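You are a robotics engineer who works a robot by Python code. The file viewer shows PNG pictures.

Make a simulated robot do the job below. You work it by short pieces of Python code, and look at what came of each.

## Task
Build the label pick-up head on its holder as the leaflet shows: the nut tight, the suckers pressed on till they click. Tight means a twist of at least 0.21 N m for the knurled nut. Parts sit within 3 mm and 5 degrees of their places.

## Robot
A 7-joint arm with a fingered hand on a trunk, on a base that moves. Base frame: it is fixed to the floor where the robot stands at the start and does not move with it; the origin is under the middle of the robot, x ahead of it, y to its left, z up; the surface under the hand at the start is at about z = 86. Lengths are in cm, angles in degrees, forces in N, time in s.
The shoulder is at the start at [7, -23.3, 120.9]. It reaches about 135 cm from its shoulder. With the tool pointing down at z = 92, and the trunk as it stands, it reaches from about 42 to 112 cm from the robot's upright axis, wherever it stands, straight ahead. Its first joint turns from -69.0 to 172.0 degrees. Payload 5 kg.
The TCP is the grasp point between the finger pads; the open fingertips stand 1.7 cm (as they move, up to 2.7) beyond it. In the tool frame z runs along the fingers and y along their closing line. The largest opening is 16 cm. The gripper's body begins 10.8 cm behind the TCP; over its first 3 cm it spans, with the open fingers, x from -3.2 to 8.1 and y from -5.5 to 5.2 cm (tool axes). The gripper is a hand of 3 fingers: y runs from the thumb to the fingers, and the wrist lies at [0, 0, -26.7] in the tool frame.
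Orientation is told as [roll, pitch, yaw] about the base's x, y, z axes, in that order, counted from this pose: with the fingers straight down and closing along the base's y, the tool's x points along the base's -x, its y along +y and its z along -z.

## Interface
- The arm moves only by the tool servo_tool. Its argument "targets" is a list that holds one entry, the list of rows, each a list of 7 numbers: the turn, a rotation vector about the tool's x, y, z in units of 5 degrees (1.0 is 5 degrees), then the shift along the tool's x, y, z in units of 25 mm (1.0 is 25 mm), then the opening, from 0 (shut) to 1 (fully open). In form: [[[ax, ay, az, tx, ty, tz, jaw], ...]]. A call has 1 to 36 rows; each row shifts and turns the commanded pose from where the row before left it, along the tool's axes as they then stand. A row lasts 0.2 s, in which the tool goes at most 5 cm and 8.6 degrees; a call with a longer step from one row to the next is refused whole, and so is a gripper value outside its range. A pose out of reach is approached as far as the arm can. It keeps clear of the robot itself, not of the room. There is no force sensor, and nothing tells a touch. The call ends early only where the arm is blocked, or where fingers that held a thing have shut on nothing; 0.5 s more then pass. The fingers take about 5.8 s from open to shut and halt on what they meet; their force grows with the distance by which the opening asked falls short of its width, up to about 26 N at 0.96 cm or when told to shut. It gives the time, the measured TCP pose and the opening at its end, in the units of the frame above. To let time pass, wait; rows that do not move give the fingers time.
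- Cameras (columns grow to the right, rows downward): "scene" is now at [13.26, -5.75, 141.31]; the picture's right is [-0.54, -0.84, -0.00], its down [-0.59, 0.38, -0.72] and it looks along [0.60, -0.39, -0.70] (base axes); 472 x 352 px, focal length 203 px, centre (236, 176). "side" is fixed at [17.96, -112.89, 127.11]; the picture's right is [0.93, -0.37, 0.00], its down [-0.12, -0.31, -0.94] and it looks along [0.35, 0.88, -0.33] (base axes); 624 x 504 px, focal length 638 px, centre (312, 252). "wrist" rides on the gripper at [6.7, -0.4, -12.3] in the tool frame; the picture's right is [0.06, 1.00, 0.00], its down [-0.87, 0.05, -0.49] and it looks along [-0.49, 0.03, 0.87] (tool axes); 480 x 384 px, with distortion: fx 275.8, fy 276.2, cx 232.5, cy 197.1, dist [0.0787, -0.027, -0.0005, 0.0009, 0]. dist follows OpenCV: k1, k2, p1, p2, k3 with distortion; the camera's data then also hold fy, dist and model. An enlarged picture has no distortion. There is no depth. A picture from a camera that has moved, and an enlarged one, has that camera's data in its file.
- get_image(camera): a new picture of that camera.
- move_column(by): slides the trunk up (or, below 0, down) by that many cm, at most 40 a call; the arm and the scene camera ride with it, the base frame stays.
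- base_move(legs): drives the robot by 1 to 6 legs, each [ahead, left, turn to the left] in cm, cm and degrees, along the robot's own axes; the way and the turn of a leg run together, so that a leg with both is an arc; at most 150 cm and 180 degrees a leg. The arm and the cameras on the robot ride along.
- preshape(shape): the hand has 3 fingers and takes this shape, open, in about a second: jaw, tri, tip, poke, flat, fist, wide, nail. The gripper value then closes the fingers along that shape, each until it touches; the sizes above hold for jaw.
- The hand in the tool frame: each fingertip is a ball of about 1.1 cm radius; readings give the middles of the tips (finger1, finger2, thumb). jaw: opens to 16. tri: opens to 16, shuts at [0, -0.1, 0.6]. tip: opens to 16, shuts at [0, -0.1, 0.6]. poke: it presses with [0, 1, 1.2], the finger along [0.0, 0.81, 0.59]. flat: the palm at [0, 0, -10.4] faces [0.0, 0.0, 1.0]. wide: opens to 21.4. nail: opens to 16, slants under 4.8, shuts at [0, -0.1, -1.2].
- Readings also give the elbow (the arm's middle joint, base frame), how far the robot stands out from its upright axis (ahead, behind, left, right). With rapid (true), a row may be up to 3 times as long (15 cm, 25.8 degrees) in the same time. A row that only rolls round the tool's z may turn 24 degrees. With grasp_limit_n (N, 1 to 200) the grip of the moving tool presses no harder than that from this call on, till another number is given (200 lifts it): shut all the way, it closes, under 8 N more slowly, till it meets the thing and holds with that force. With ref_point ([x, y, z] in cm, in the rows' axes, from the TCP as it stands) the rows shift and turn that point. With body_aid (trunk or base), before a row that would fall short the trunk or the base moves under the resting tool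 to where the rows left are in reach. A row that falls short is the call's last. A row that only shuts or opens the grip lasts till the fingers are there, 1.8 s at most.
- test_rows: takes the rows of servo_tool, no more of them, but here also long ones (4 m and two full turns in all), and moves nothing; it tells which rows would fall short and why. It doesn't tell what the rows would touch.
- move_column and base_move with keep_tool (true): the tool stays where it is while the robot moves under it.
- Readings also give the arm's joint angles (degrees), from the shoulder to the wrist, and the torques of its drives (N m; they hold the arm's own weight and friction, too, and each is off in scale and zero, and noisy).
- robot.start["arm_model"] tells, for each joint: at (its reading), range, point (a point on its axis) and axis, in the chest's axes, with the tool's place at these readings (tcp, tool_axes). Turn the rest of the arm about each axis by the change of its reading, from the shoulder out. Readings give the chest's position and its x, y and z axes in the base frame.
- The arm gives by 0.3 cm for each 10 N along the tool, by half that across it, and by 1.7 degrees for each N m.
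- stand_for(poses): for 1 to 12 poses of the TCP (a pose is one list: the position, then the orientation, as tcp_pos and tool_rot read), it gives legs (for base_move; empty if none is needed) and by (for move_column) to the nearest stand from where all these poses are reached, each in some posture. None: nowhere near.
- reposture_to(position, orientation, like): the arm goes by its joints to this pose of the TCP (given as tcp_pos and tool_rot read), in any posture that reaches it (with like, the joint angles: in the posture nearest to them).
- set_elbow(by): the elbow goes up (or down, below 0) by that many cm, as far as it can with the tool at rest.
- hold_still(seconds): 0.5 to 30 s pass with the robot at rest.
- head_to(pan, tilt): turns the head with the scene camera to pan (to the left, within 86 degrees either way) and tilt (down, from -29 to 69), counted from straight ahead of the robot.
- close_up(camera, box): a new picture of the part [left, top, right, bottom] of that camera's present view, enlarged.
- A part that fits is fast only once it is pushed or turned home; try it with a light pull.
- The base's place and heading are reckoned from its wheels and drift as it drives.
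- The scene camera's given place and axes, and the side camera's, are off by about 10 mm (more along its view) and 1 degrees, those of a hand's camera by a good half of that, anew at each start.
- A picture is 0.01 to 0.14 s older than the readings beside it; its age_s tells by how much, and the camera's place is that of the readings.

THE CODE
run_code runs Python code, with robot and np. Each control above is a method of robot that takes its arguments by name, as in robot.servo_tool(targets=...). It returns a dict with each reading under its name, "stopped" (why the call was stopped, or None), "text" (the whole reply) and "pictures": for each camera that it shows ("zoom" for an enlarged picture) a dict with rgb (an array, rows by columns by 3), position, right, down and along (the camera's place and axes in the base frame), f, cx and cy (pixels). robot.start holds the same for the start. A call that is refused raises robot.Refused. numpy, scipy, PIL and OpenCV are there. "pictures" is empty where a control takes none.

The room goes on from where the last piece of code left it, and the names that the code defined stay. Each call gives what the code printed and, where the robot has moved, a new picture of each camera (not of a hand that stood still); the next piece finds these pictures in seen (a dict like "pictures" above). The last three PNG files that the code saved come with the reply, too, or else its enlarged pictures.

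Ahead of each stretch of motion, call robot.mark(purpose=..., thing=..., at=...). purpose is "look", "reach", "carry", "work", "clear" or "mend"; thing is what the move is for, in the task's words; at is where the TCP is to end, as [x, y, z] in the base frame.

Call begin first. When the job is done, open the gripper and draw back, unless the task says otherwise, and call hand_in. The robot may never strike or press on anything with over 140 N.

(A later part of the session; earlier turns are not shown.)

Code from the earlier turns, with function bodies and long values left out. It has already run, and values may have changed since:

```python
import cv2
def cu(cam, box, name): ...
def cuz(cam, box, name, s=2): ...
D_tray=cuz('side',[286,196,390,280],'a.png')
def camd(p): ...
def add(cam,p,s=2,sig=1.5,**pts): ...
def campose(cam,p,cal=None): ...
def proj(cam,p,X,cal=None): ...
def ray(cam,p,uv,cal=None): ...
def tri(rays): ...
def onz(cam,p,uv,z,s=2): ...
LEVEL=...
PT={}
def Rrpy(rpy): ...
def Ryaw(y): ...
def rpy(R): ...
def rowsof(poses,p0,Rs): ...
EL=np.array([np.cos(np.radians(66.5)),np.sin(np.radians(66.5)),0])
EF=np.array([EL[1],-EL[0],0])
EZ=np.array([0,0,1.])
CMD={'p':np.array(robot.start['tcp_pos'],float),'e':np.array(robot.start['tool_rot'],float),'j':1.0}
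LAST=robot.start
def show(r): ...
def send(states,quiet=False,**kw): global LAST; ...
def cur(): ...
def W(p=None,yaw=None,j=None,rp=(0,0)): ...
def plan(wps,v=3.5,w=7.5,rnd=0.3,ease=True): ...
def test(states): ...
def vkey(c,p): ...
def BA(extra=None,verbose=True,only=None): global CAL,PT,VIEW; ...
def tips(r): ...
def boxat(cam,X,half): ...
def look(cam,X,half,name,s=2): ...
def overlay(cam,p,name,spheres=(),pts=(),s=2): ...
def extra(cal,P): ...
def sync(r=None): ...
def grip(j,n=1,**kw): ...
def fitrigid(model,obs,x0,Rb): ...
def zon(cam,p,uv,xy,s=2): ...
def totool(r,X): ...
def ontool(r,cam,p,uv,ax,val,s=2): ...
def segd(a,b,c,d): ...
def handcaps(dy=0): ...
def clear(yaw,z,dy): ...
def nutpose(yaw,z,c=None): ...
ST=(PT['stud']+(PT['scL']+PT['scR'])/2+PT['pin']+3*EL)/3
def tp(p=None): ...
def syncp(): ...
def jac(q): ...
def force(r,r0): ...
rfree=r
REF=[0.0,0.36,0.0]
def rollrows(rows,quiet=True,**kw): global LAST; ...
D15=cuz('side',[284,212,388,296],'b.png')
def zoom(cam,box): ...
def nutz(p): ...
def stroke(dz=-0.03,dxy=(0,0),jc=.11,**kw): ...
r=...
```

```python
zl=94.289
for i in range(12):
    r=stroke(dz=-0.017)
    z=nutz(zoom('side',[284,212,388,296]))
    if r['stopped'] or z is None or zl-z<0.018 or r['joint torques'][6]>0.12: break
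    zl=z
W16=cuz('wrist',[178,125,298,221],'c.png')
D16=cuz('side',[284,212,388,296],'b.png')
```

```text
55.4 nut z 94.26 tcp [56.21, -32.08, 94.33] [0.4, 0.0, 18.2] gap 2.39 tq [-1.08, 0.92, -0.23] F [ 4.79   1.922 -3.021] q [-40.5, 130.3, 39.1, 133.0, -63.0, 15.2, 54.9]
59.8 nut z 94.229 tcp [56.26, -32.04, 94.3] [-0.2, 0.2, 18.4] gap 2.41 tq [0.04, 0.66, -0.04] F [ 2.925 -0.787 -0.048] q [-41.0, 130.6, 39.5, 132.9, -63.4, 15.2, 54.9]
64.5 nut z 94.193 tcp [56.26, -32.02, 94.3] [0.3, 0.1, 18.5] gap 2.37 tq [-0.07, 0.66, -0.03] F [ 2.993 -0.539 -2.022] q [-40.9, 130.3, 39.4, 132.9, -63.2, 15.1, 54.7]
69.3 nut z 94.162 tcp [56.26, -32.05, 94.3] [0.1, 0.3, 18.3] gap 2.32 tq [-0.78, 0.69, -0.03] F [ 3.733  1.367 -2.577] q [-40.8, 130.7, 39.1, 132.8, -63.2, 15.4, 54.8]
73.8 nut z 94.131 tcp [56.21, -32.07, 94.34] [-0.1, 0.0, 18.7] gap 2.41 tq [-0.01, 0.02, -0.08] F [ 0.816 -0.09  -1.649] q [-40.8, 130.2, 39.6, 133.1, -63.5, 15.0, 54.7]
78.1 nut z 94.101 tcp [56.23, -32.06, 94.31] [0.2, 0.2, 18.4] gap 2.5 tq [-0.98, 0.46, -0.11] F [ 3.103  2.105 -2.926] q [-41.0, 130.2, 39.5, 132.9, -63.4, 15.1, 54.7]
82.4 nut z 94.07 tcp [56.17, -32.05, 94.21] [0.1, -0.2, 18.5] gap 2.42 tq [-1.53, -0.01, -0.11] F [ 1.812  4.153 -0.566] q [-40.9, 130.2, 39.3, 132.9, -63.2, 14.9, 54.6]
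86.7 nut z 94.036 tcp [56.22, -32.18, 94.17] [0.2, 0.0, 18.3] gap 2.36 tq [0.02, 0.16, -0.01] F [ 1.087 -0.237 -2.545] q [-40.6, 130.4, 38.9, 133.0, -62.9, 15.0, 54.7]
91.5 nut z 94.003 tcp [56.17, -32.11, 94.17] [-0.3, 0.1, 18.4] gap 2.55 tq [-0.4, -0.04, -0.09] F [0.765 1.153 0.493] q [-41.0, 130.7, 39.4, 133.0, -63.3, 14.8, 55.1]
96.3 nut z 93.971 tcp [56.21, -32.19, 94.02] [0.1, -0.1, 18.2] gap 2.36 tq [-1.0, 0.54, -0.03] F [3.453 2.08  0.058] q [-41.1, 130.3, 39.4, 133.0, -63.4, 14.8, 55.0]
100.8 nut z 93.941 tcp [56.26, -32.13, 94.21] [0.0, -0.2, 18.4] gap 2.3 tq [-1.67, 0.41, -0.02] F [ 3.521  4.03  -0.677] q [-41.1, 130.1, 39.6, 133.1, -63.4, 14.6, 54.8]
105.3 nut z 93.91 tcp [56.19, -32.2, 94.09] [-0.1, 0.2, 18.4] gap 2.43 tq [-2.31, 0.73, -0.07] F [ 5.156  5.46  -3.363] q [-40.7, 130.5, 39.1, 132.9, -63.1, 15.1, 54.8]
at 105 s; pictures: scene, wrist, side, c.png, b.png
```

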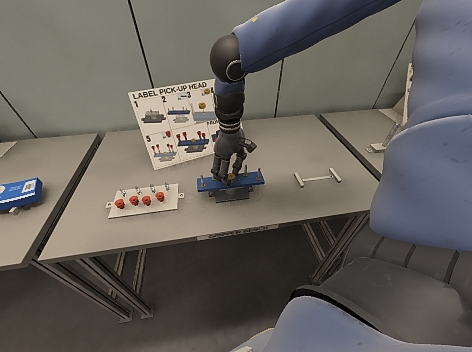

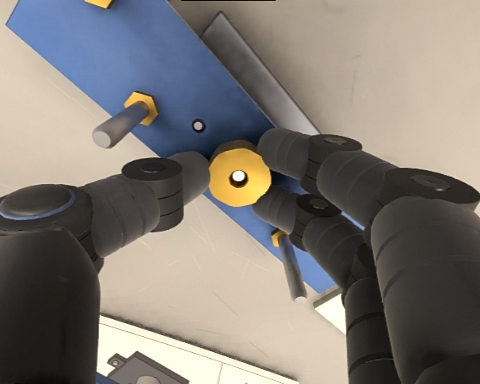

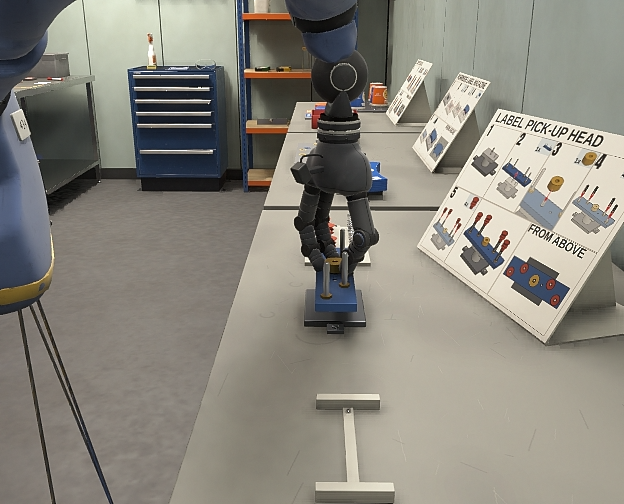

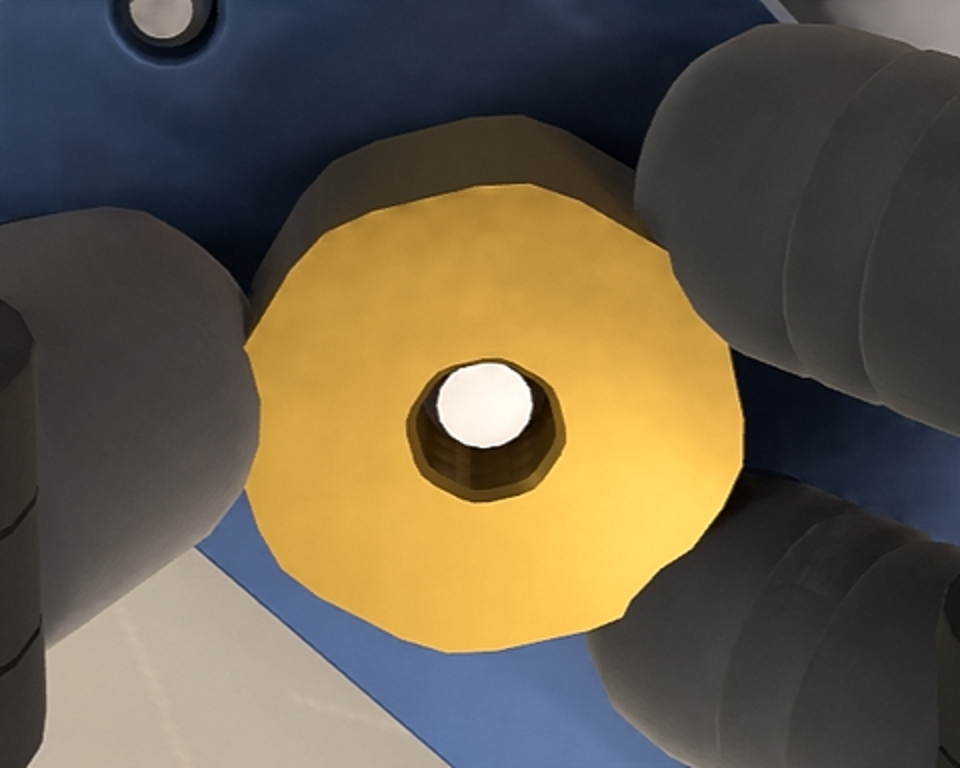

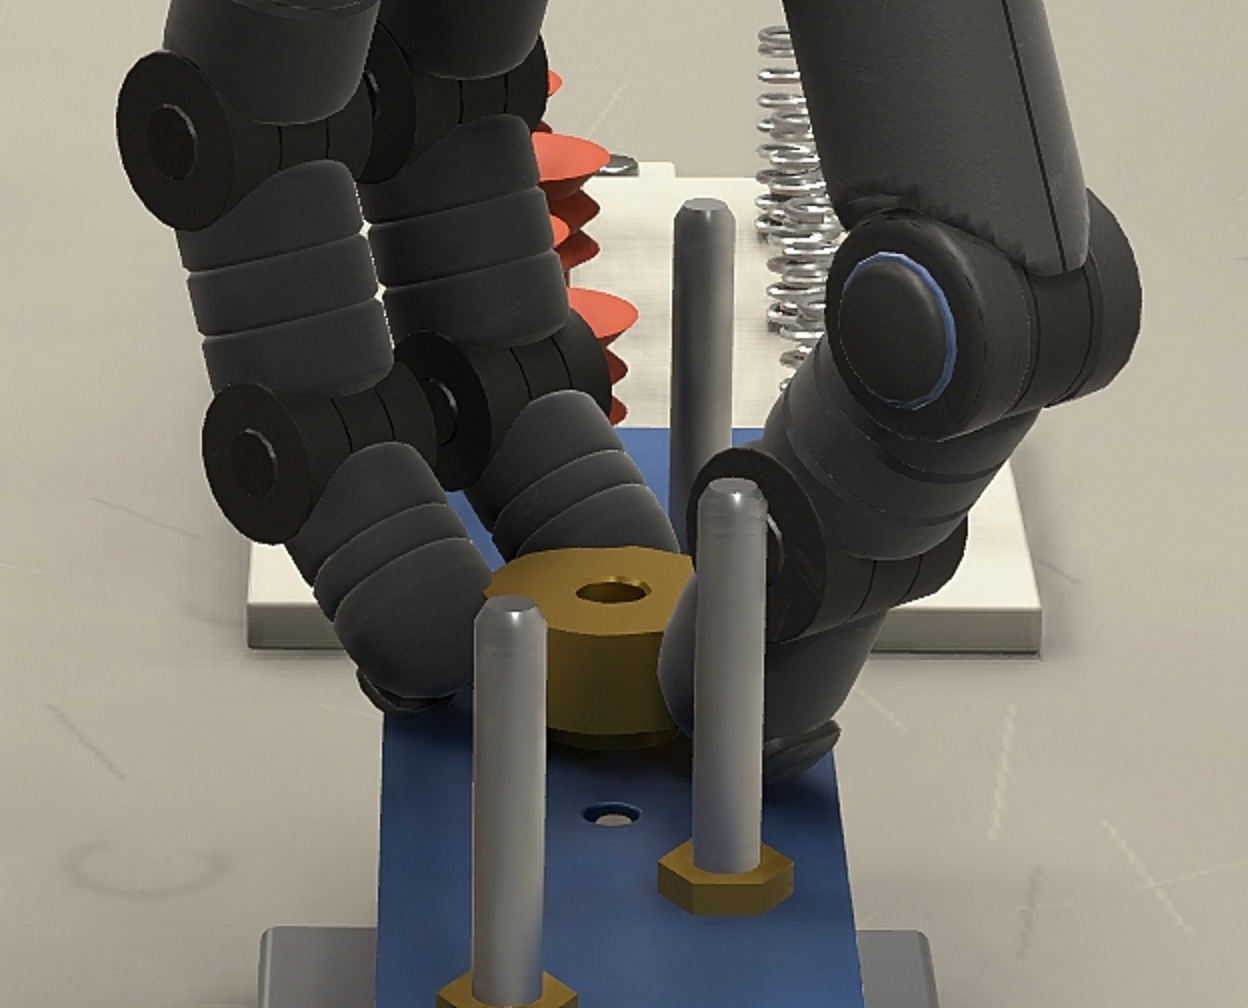

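```python
zl=93.91
for i in range(6):
    r=stroke(dz=-0.012,dxy=(.05,.05) if i==0 else (0,0))
    z=nutz(zoom('side',[284,212,388,296]))
    if r['stopped'] or z is None or zl-z<0.022 or r['joint torques'][6]>0.1: break
    zl=z
W17=cuz('wrist',[178,125,298,221],'c.png')
D17=cuz('side',[284,212,388,296],'b.png')
```

```text
109.6 nut z 93.896 tcp [56.18, -32.05, 94.02] [0.2, 0.1, 19.0] gap 2.59 tq [0.91, -0.14, 0.2] F [-0.715 -2.279  1.082] q [-40.9, 130.5, 39.1, 132.9, -63.0, 15.0, 54.3]
at 110 s; pictures: scene, wrist, side, c.png, b.png
```

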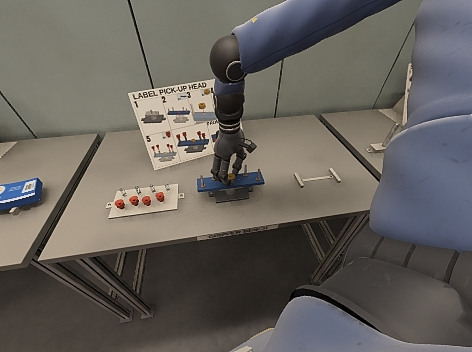

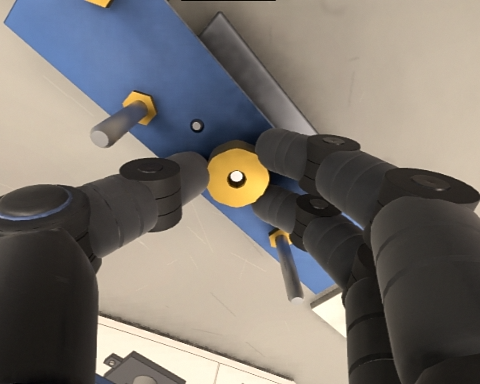

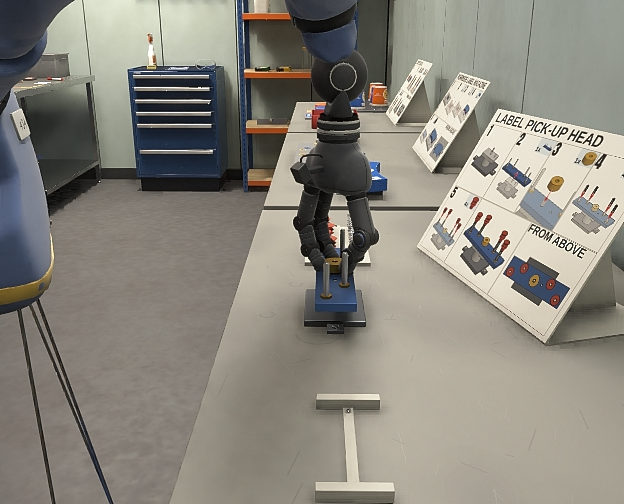

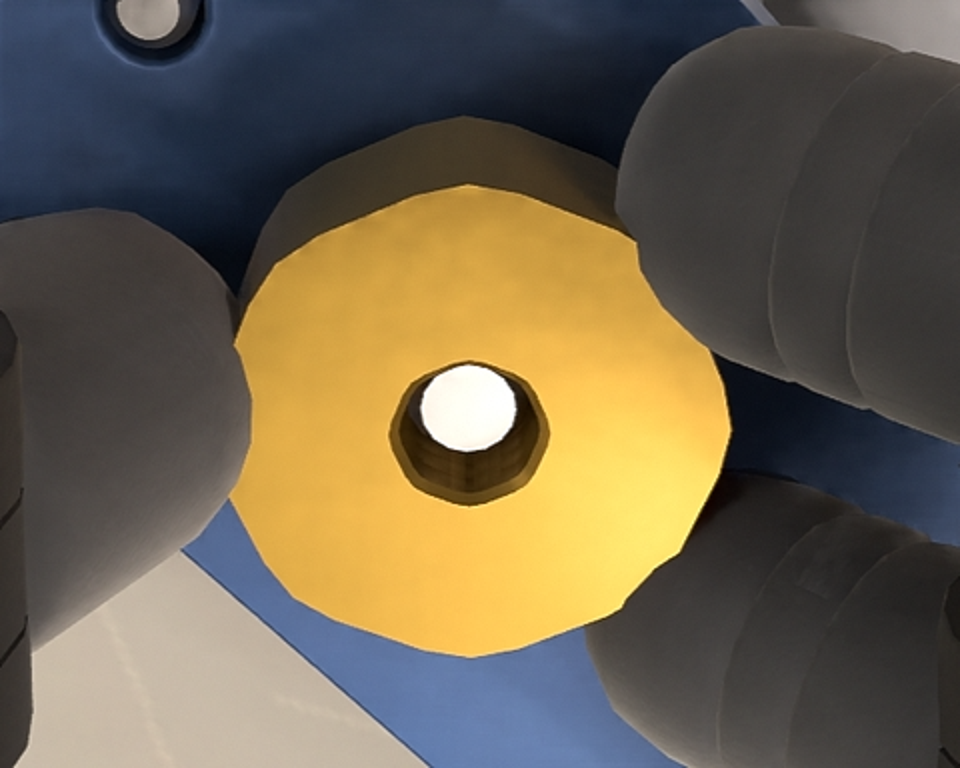

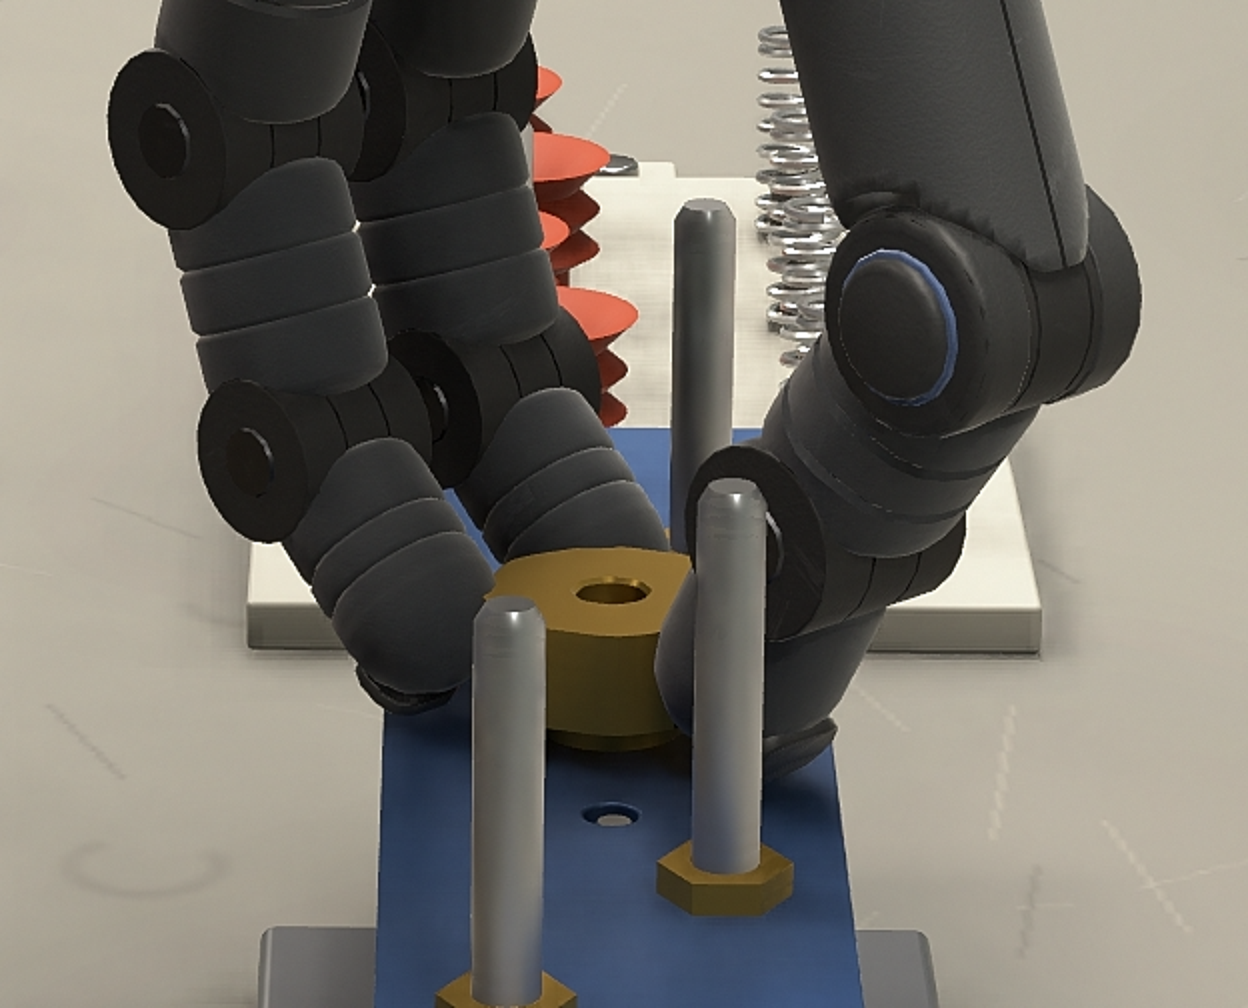

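```python
r=rollrows([(0,None,.21)]+[(-20,None,.21)]*2+[(0,[0,0,-0.02],.18),(0,None,.07)]+[(4,None,.07)]*3,grasp_limit_n=20)
print(r['t'],r['joint torques'],r['tool_rot'],r['finger_gap'],nutz(zoom('side',[284,212,388,296])))
W18=cuz('wrist',[178,125,298,221],'a.png')
for i in range(2):
    if r['joint torques'][6]>0.36: break
    r=rollrows([(4,None,.07)]*2)
    print(r['t'],r['joint torques'],r['tool_rot'],r['finger_gap'],nutz(zoom('side',[284,212,388,296])))
W19=cuz('wrist',[178,125,298,221],'c.png')
D19=cuz('side',[284,212,388,296],'b.png')
```

```text
113.1 [28.75, 28.95, 17.62, -7.27, -0.35, 0.1, 0.2] [0.2, 0.0, 47.0] 2.21 None
114.0 [29.82, 27.09, 17.58, -8.78, -0.55, -0.66, 0.32] [0.1, 0.3, 38.9] 2.15 None
114.7 [28.08, 28.16, 16.61, -7.9, -0.27, 0.15, 0.32] [0.0, -0.1, 31.3] 2.15 93.906
at 115 s; pictures: scene, wrist, side, a.png, c.png, b.png
```

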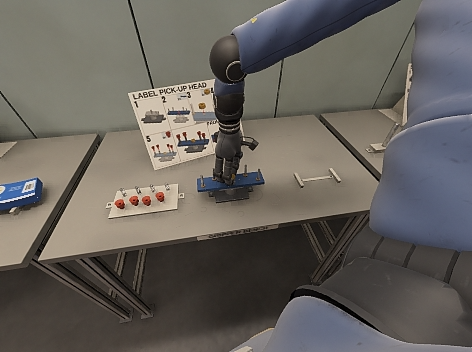

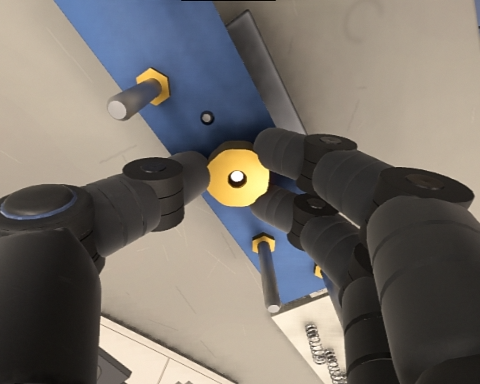

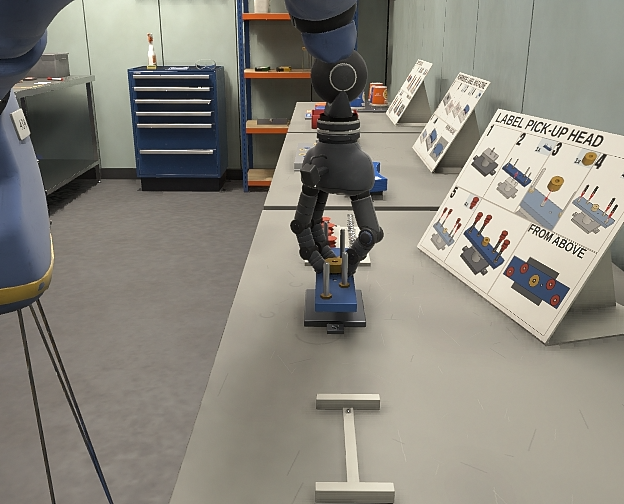

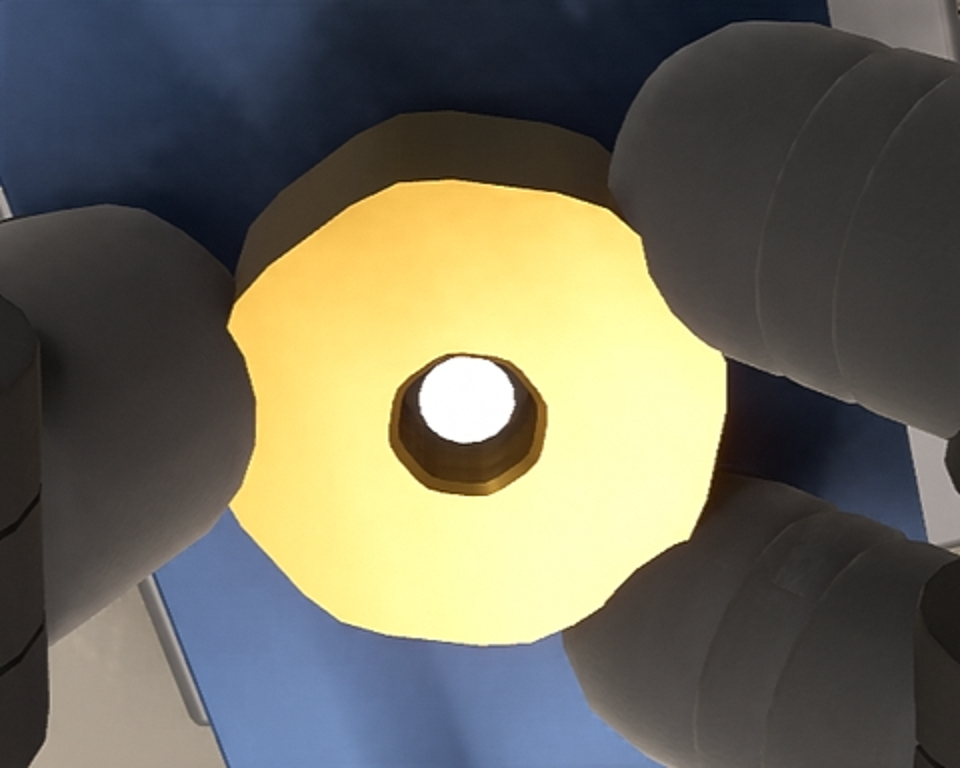

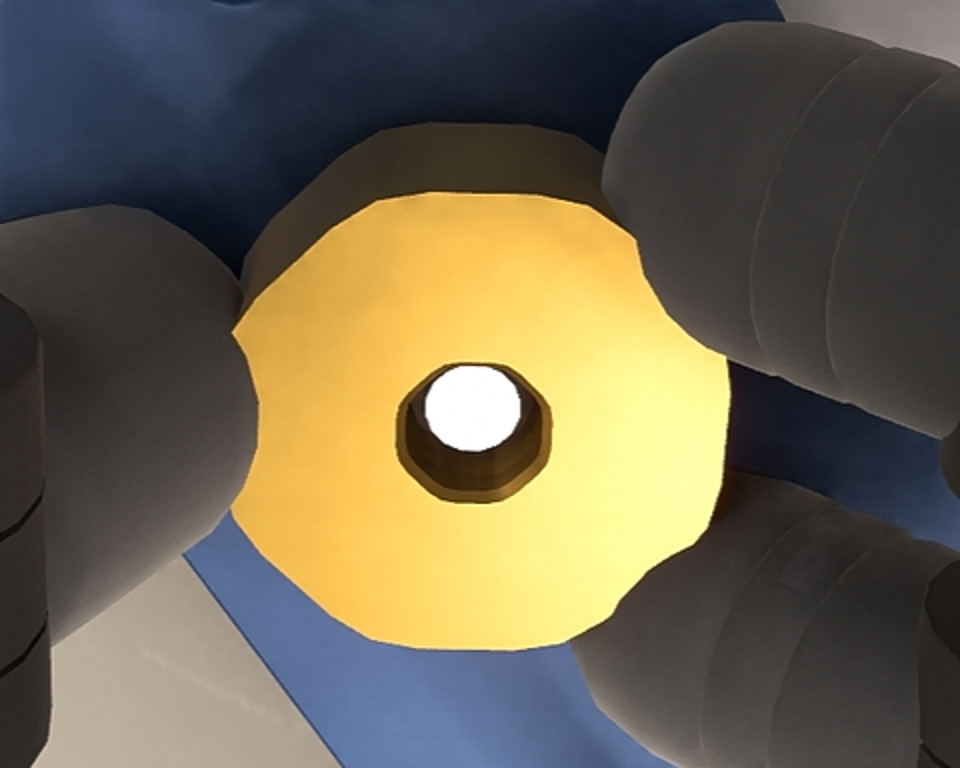

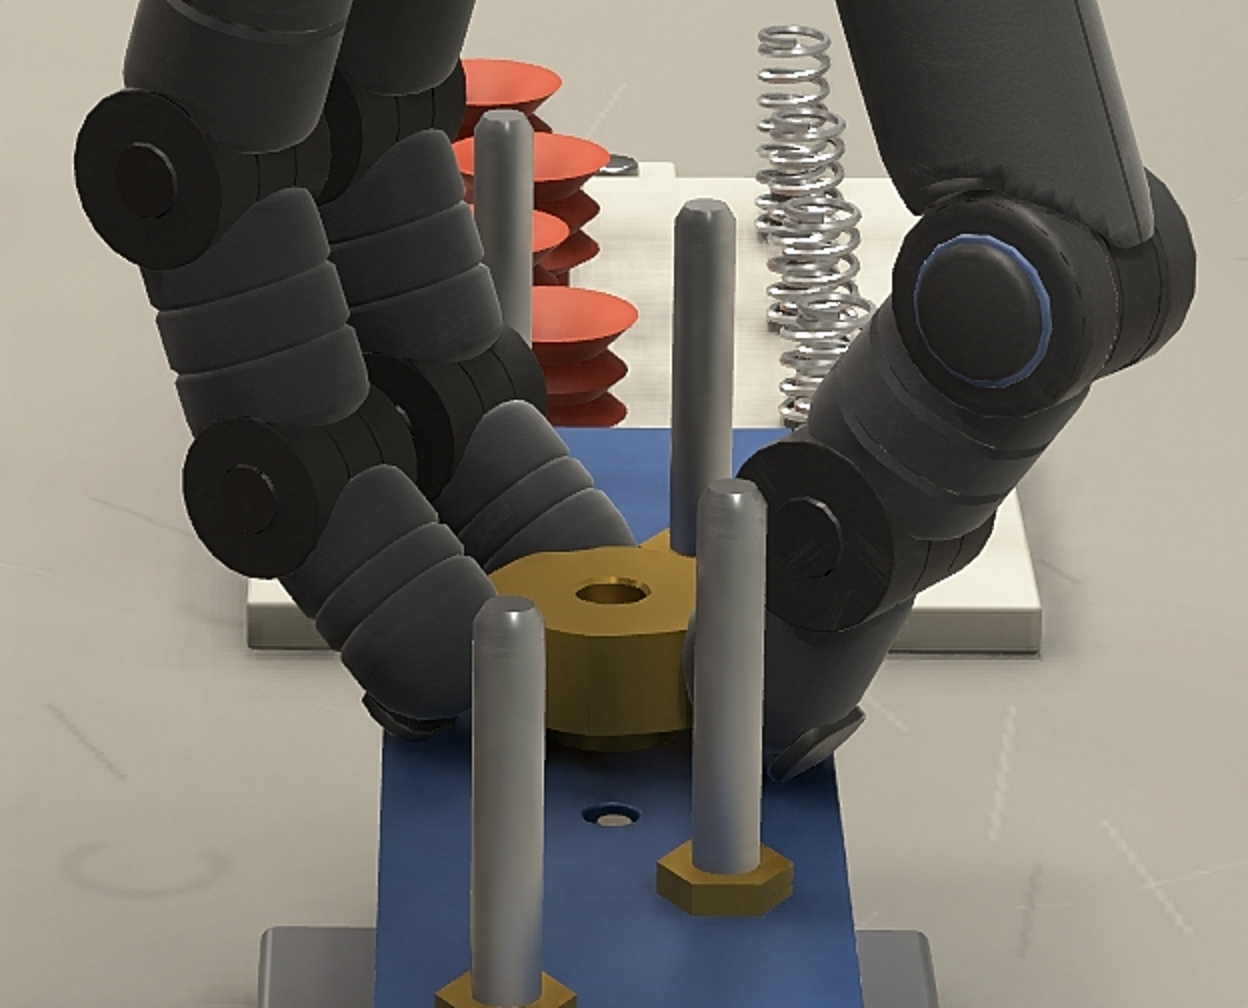

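```python
robot.mark(purpose='clear',thing='knurled nut',at=[58.5,-28.5,102])
r=rollrows([(0,None,.22)])
a=CMD['p'].copy()
r=send(plan([W([a[0],a[1],101],30,.3),W([58.5,-28.5,102],30,.36)],v=2.5,rnd=.4),quiet=True)
robot.mark(purpose='reach',thing='spring',at=[68.7,-12.7,90])
r=robot.preshape(shape='tip');LAST=r;CMD['j']=1.0;print(r['text'])
D20=cuz('side',[284,212,388,296],'a.png')
S20=cuz('scene',[192,148,270,206],'b.png')
S21=cuz('scene',[102,170,188,230],'c.png')
```

```text
t: 118.9
tcp_pos: [58.59, -28.39, 101.93]
tool_rot: [-0.1, 0.2, 30.0]
finger_gap: 16.0
shape: tip
fingertips: [[1.52, 8.81, 0.71], [-1.46, 9.02, 0.67], [0.05, -9.02, 0.62]]
joint angles: [-36.7, 135.4, 43.7, 129.7, -64.6, 24.2, 45.5]
joint torques: [29.08, 26.05, 17.92, -10.89, 0.05, 0.06, -0.05]
elbow: [34.16, -61.0, 152.71]
trunk travel left (down, up): [-59.9, 34.1]
robot x, y, heading: [0.29, 0.07, 0.2]
stands out: [64.8, 28.0, 28.0, 71.3]
chest position: [0.44, -0.45, 120.9]
chest axes: [[1.0, 0.0001, -0.0034], [-0.0001, 1.0, 0.0044], [0.0034, -0.0044, 1.0]]
head pan, tilt: [-32.7, 43.9]
at 119 s; pictures: scene, wrist, side, a.png, b.png, c.png
```

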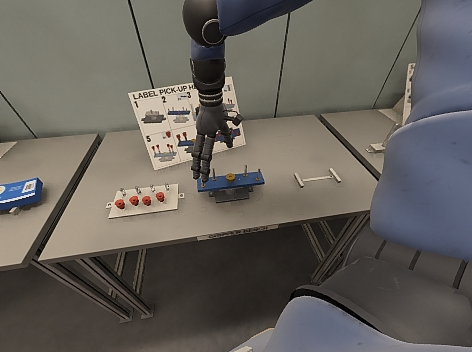

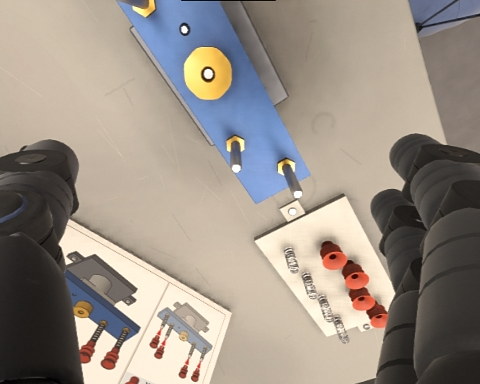

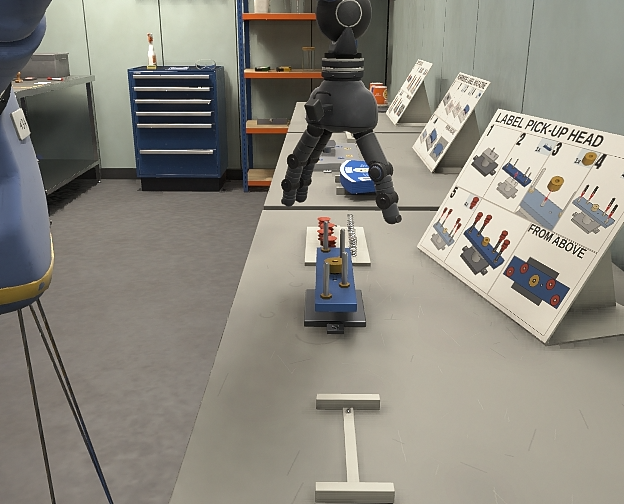

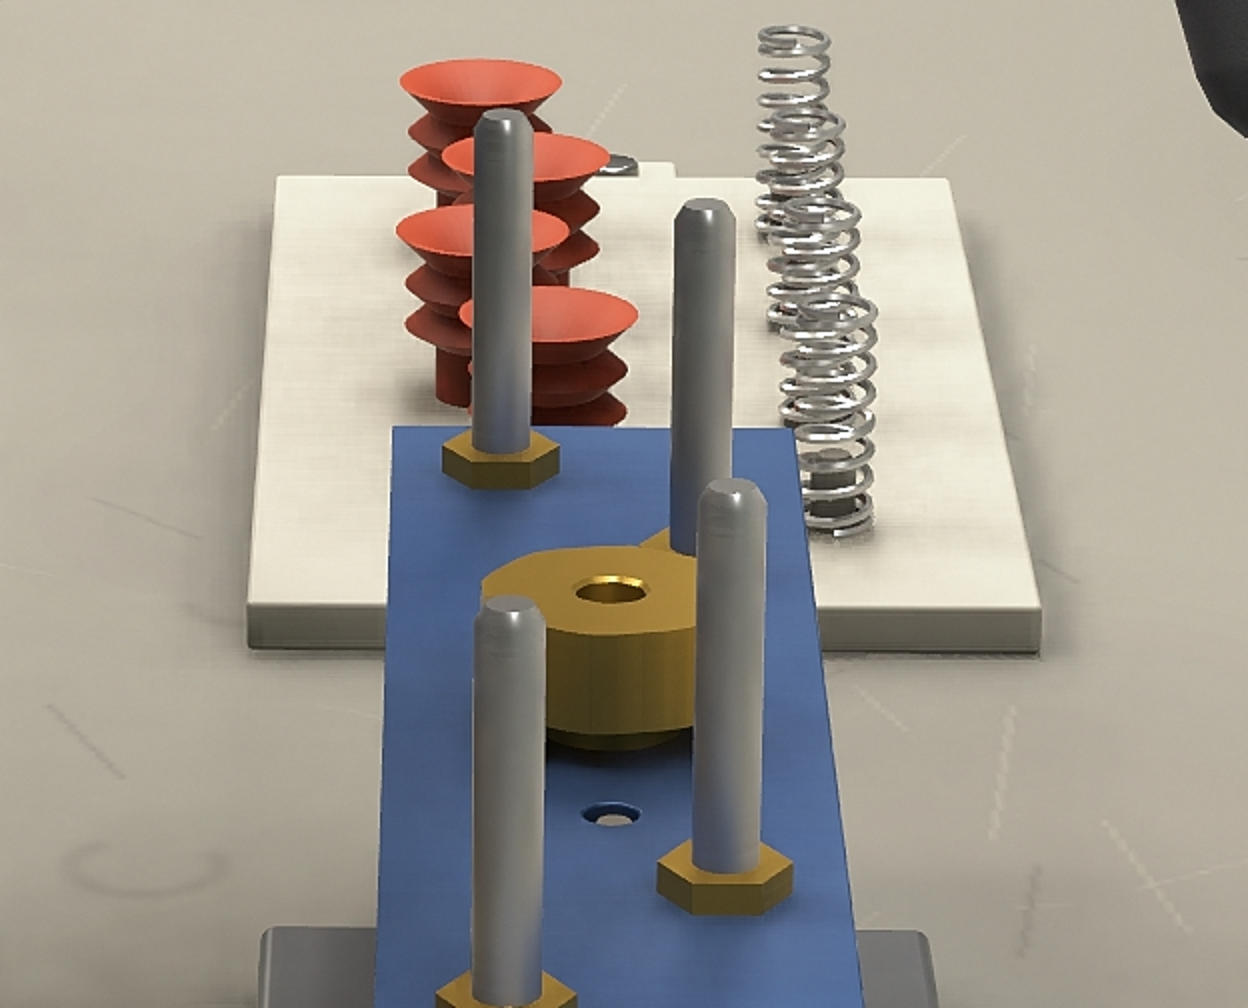

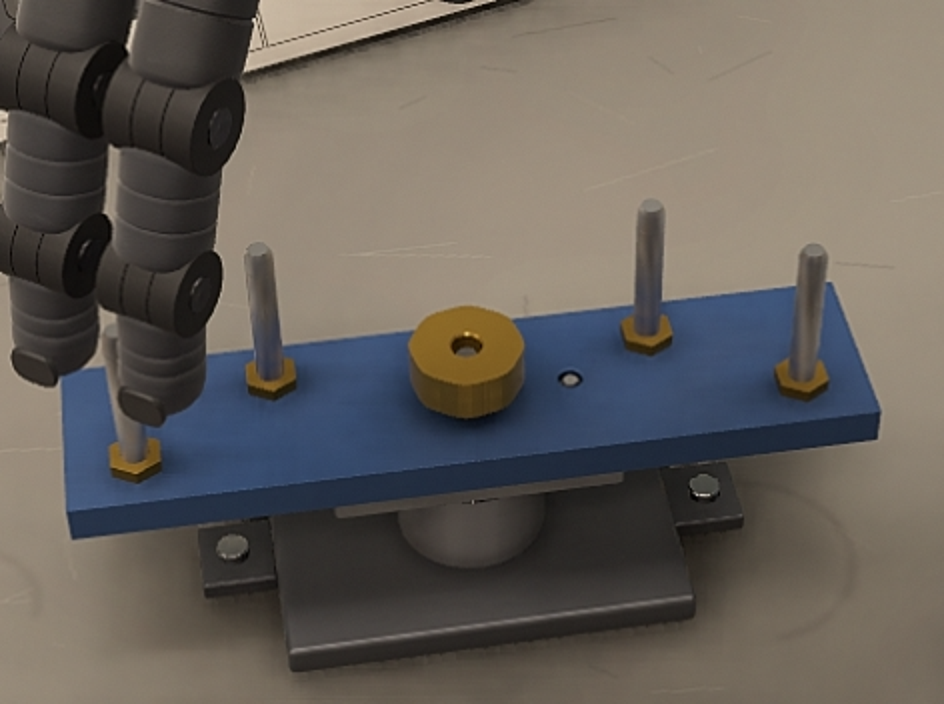

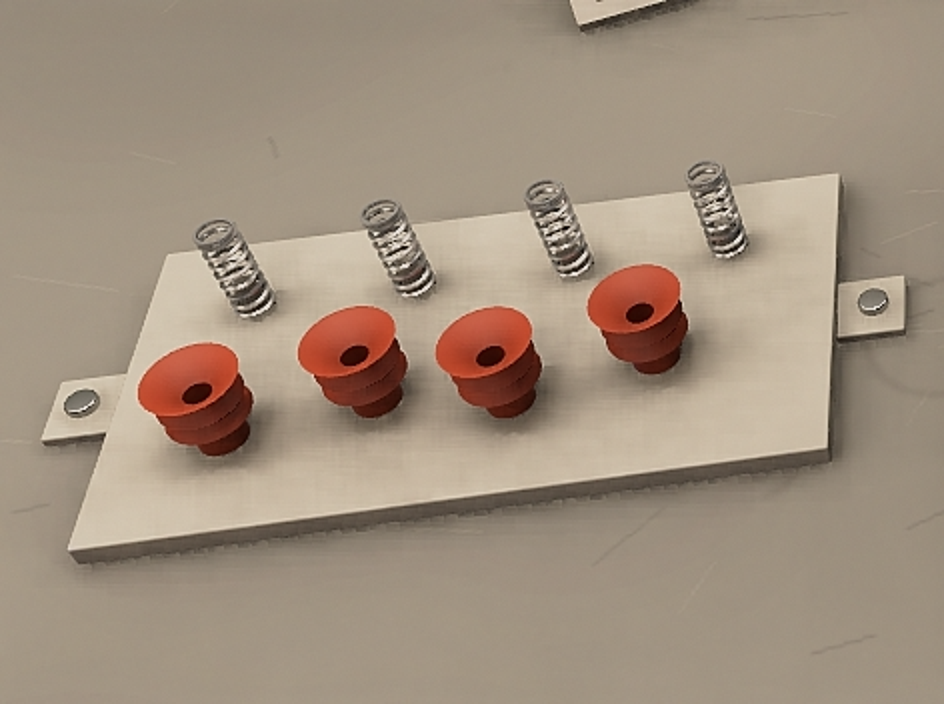

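```python
W20=cuz('wrist',[125,15,365,207],'a.png')
W21=cuz('wrist',[225,185,425,345],'b.png')
for n in ('pin','stud','Q1','Q2'): print(n,2*proj('wrist',W20,PT[n]))
for n in ('Q1','tBR','tFR','tBL','K1','K2','K3','K4','F1','F2','F3','F4'): print(n,2*proj('wrist',W21,PT[n]))
```

```text
pin [237.698  49.361]
stud [333.683 220.648]
Q1 [694.179 703.094]
Q2 [444.089 596.751]
Q1 [359.007  35.993]
tBR [147.685 271.832]
tFR [587.017  49.881]
tBL [489.778 725.516]
K1 [746.227 647.146]
K2 [666.21  565.235]
K3 [638.416 459.161]
K4 [534.018 365.469]
F1 [575.232 740.813]
F2 [504.782 643.123]
F3 [426.405 533.115]
F4 [338.418 409.887]
at 119 s; pictures: a.png, b.png
```

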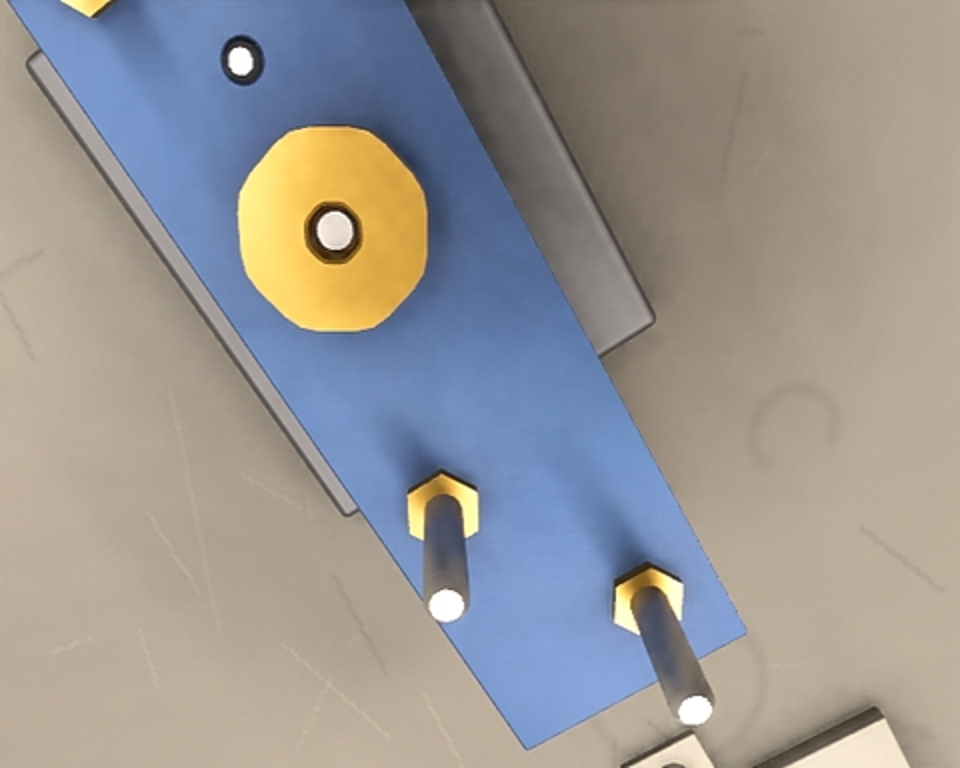

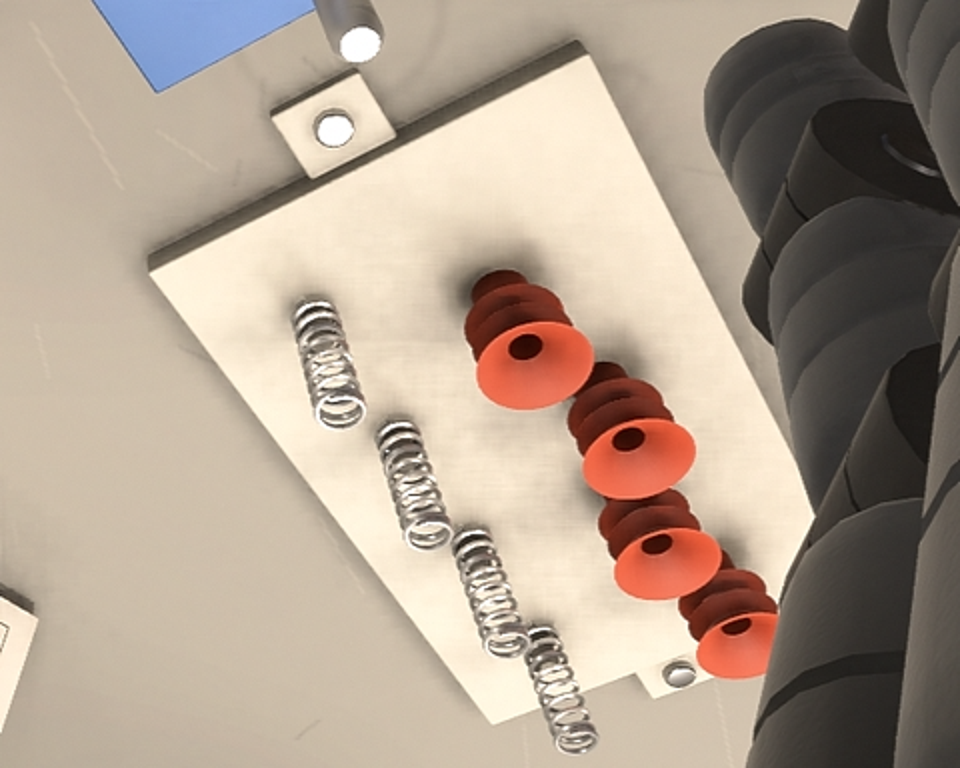

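```python
import inspect
add('wrist',W20,sig=1.5,pin=(240.5,61),stud=(335,230),R1=(695,710),R2=(446.5,605.5))
add('wrist',W21,sig=2,tBR=(149,272),tFR=(588,53),tBL=(492,724),K2=(667.5,564),K3=(639,459),K4=(535,366))
add('wrist',W21,sig=3,F1=(577,738),F2=(505.5,641),F3=(428,533),F4=(340,410))
add('side',D20,R1=(504,116),R2=(704.5,205),R3=(732,485.5),R4=(510,604))
add('scene',S20,R2=(259,248.5),R3=(651,204.5),R4=(812.5,250.5),scL=(232,546),scR=(704,486))
add('wrist',W21,sig=3,leaf=(38,617));add('scene',S21,sig=3,leaf=(578,25))
LEVEL.append(['R1','R2','R3','R4'])
BA(extra,only=['R1','R2','R3','R4','F1','F2','F3','F4','K1','K2','K3','K4','leaf','stud','tBR'])
for n in ['R1','R2','R3','R4','F1','F2','F3','F4','K1','K2','K3','K4','leaf']: print(n,round(PT[n]@EL,2),round(PT[n]@EF,2))
def width(cam,p,X,u0,u1,s=2):
    o,R=campose(cam,p);return (u1-u0)/s/p['f']*((X-o)@R[:,2])
print('spring',width('side',D_tray,PT['F1'],734,807),'post',width('side',D20,PT['R3'],697,767),'rim',width('side',D_tray,PT['K4'],435,614),'bellows',width('side',D_tray,PT['K4'],444,604),'neck',width('side',D_tray,PT['K4'],476,570))
for v in (506,560,603,673): print(v,zon('side',D_tray,(523,v),PT['K4']))
def tipcaps(g,f2=None):
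    y=g/2+1.05;caps=[]
    for sx,yy in ([(0,y)]+([f2] if f2 else [])):
        tip=np.array([sx,yy,.6]);d=np.array([sx+.2,yy+2.1,-1.1]);p=np.array([sx+.6,yy+3.6,-5])
        caps+=[(tip,d,1.15),(d,p,1.25),(tip+[0,.3,.3],tip+[0,.3,.3],1.05)]
    tip=np.array([0,-y-.1,.45]);d=np.array([0,-y-1.1,-1.76]);p=np.array([0,-y-3.4,-5.3])
    return caps+[(tip,d,1.25),(d,p,1.4),(tip+[0,-.3,.3],tip+[0,-.3,.3],1.1)]
def obst(n):
    X=PT[n]
    if n[0]=='F': return [(X-[0,0,.3],X-[0,0,3.5],.65)]
    if n[0]=='K': return [(X+1.35*np.array([np.cos(t),np.sin(t),0]),X+1.2*np.array([np.cos(t),np.sin(t),0])-[0,0,1.6],.05) for t in np.linspace(0,6.28,12,endpoint=False)]
    if n[0]=='R': return [(X,X-[0,0,5],.62)]
def clr(c,yaw,caps,names):
    R=Ryaw(yaw)
    return min(segd(c+R@a,c+R@b,u,v)-rad-ro for a,b,rad in caps for n in names if np.linalg.norm(PT[n]-c)<13 for u,v,ro in obst(n))
for yaw in np.arange(-113.5,247,15):
    out=[]
    for i in (4,3,2,1):
        names=['K1','K2','K3','K4']+['F%d'%k for k in range(1,i)]
        c=PT['F%d'%i]-[0,0,.3]
        out.append((round(clr(c,yaw,tipcaps(2.3),names),1),round(clr(c,yaw,tipcaps(2.3,(-2.2,2.2)),names),1)))
    print(yaw,np.array(out).T.tolist())
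```

```text
chi2 49.971435870164505 176
scene [ 0.006 -0.337 -0.415  0.592  0.697  0.694] [0.153 0.179 0.157 0.135 0.12  0.074]
side [-0.24   0.29   0.495 -0.034  1.219  0.446] [0.141 0.097 0.154 0.052 0.099 0.102]
wrist [-0.047  0.596  0.221 -0.015  0.154  0.337] [0.039 0.051 0.071 0.098 0.105 0.107]
[ 45.16 -56.71 111.82] [ 0.028 -0.014 -0.003  0.028  0.045 -0.022]
[ 45.67 -57.07 100.53] [ 0.01   0.026  0.013 -0.022 -0.004  0.003]
[ 53.06 -31.89 114.14] [-0.012 -0.041 -0.032  0.024 -0.025  0.044]
[ 53.7  -38.07 104.1 ] [-0.009  0.026  0.007 -0.024 -0.008 -0.002]
[ 56.29 -50.1  125.1 ] [ 0.011 -0.005  0.002  0.008  0.025  0.01 ]
[ 59.39 -37.49 108.51] [-0.011  0.023  0.012 -0.022 -0.009 -0.008]
[ 61.49 -66.67 102.5 ] [-0.017 -0.008  0.002  0.007 -0.017 -0.009]
F1 [74.982  0.893 90.242] [0.123 0.128 0.086] [0.2 0.4 0.4]
F2 [72.975 -3.696 90.241] [0.112 0.114 0.086] [0.3 0.3 0.4]
F3 [70.943 -8.276 90.242] [0.1   0.101 0.086] [0.4 0.3 0. ]
F4 [ 68.923 -12.837  90.243] [0.09  0.09  0.085] [0.1 0.5 0.2]
K1 [70.     2.914 89.504] [0.119 0.129 0.087] [0.2 0.3]
K2 [68.878 -1.402 89.504] [0.107 0.116 0.087] [0.1 0.2 0.2]
K3 [66.521 -4.864 89.504] [0.097 0.105 0.087] [0.2 0.2 0.1]
K4 [65.691 -9.239 89.504] [0.089 0.093 0.087] [0.2 0.1 0.1]
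R1 [ 58.812 -22.607  97.214] [0.053 0.058 0.073] [0.3 0.4]
R2 [ 59.537 -27.316  97.216] [0.046 0.047 0.072] [0.5 0.4 0.8]
R3 [ 55.051 -37.328  97.218] [0.036 0.045 0.072] [0.2 0.7]
R4 [ 51.053 -39.902  97.215] [0.033 0.044 0.072] [0.2 0.2]
leaf [ 83.115 -12.153  86.424] [0.247 0.137 0.208] [0.2 0.2]
stud [ 56.121 -31.803  93.496] [0.038 0.039 0.075] [2.5 0.6 0.2 0.9 0.5]
tBR [ 70.197 -17.216  86.681] [0.087 0.082 0.088] [0.7 0.6 0.5]
R1 2.72 62.95
R2 -1.31 65.49
R3 -12.28 65.37
R4 -16.24 62.73
F1 30.72 68.41
F2 25.71 68.4
F3 20.7 68.36
F4 15.71 68.33
K1 30.58 63.03
K2 26.18 63.72
K3 22.06 62.94
K4 17.72 63.93
leaf 22.0 81.07
spring 1.255495143184328 post 0.8117417743979016 rim 2.7979506931708027 bellows 2.500961513448762 neck 1.4693148891511476
506 89.50255416365158
560 88.6126149806521
603 87.90081850126049
673 86.73607740964715
-113.5 [[0.2, 0.6, -0.3, 0.3], [0.2, 0.6, -0.3, 0.3]]
-98.5 [[0.8, 0.5, -0.0, 0.4], [0.8, 0.5, -0.0, 0.4]]
-83.5 [[1.4, 0.3, 0.4, 0.8], [1.4, 0.3, 0.4, 0.8]]
-68.5 [[1.6, 0.3, 1.0, 1.3], [1.6, 0.3, 1.0, 1.3]]
-53.5 [[0.6, 0.6, 0.6, 1.5], [0.6, 0.6, 0.6, 1.5]]
-38.5 [[-0.3, -0.3, -0.3, 1.9], [-0.3, -0.3, -0.3, 1.9]]
-23.5 [[-0.6, -0.6, -0.6, 2.5], [-0.6, -0.6, -0.6, 2.5]]
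-8.5 [[0.0, 0.1, 0.0, 2.8], [-0.5, -0.5, -0.5, 2.8]]
6.5 [[0.4, 0.9, 1.0, 2.2], [-0.8, -0.8, -0.8, 2.2]]
21.5 [[-0.2, 0.7, 0.5, 1.4], [-0.3, -0.3, -0.3, 1.4]]
36.5 [[-0.4, 0.2, -0.2, 0.6], [-0.4, 0.2, -0.2, 0.6]]
51.5 [[-0.4, -0.0, -0.5, 0.0], [-0.4, -0.0, -0.5, 0.0]]
66.5 [[0.1, 0.2, -0.5, -0.2], [-0.7, -0.1, -0.5, -0.2]]
81.5 [[0.8, 0.1, -0.2, 0.1], [-0.9, -0.4, -0.7, -0.1]]
96.5 [[1.5, -0.1, 0.5, 0.6], [-0.7, -0.3, -0.9, -0.5]]
111.5 [[1.7, -0.0, 0.7, 0.5], [-0.1, -0.1, -0.9, -0.5]]
126.5 [[1.1, 0.5, 1.1, 0.8], [0.6, -0.5, -0.4, -0.0]]
141.5 [[0.6, 0.6, 0.6, 1.6], [0.6, -0.6, 0.3, 0.2]]
156.5 [[0.4, 0.4, 0.4, 2.5], [0.4, -0.2, 0.4, 0.5]]
171.5 [[0.6, 0.6, 0.6, 2.7], [0.6, 0.4, 0.6, 1.0]]
186.5 [[0.6, 1.1, 1.1, 2.1], [0.6, 1.1, 1.1, 1.6]]
201.5 [[0.1, 1.1, 0.6, 1.5], [0.1, 1.1, 0.6, 1.5]]
216.5 [[-0.1, 0.6, 0.1, 0.9], [-0.1, 0.6, 0.1, 0.9]]
231.5 [[-0.2, 0.5, -0.2, 0.5], [-0.2, 0.5, -0.2, 0.5]]
246.5 [[0.2, 0.6, -0.3, 0.3], [0.2, 0.6, -0.3, 0.3]]
at 119 s; pictures: none, as the robot has not moved
```

```python
def est(r=None):
    r=r or LAST;t=tp();return (np.array(r['tcp_pos'])+t['tcp_pos'])/2
def syncp(): CMD['p']=est()
syncp()
f=PT['F4'];tgt=[f[0],f[1],92.9]
st=plan([W([f[0],f[1],101],-63.5,.3),W(tgt,-63.5,.15)],v=2.2,rnd=.5)
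print(len(st),test(st))
robot.mark(purpose='reach',thing='spring',at=list(map(float,tgt)))
r=send(st)
W22=cuz('wrist',[130,60,350,236],'a.png')
D22=look('side',np.array(tgt),60,'b.png')
S22=look('scene',np.array(tgt),39,'c.png')
```

```text
27 every row is in reach
fingertips at the last pose, as now bent (base frame): [[76.1, -7.6, 92.3], [77.5, -10.2, 92.3], [60.7, -17.0, 92.4]]
  stopped None
  t 124.8
  tcp_pos [68.77, -13.07, 93.04]
  tool_rot [-0.3, 0.0, -63.1]
  finger_gap 2.53
  fingertips [[1.58, 2.1, 0.44], [-1.52, 2.1, 0.55], [-0.04, -2.08, 0.24]]
  joint angles [-66.0, 146.9, 68.1, 114.7, -74.4, 14.6, 142.9]
  joint torques [41.96, 6.66, 22.27, -6.6, 0.13, -0.08, -0.07]
  chest position [0.56, -0.32, 120.97]
  cmd [ 68.923 -12.837  92.9  ] [  0.    0.  -63.5] 0.15
at 125 s; pictures: scene, wrist, side, a.png, b.png, c.png
```

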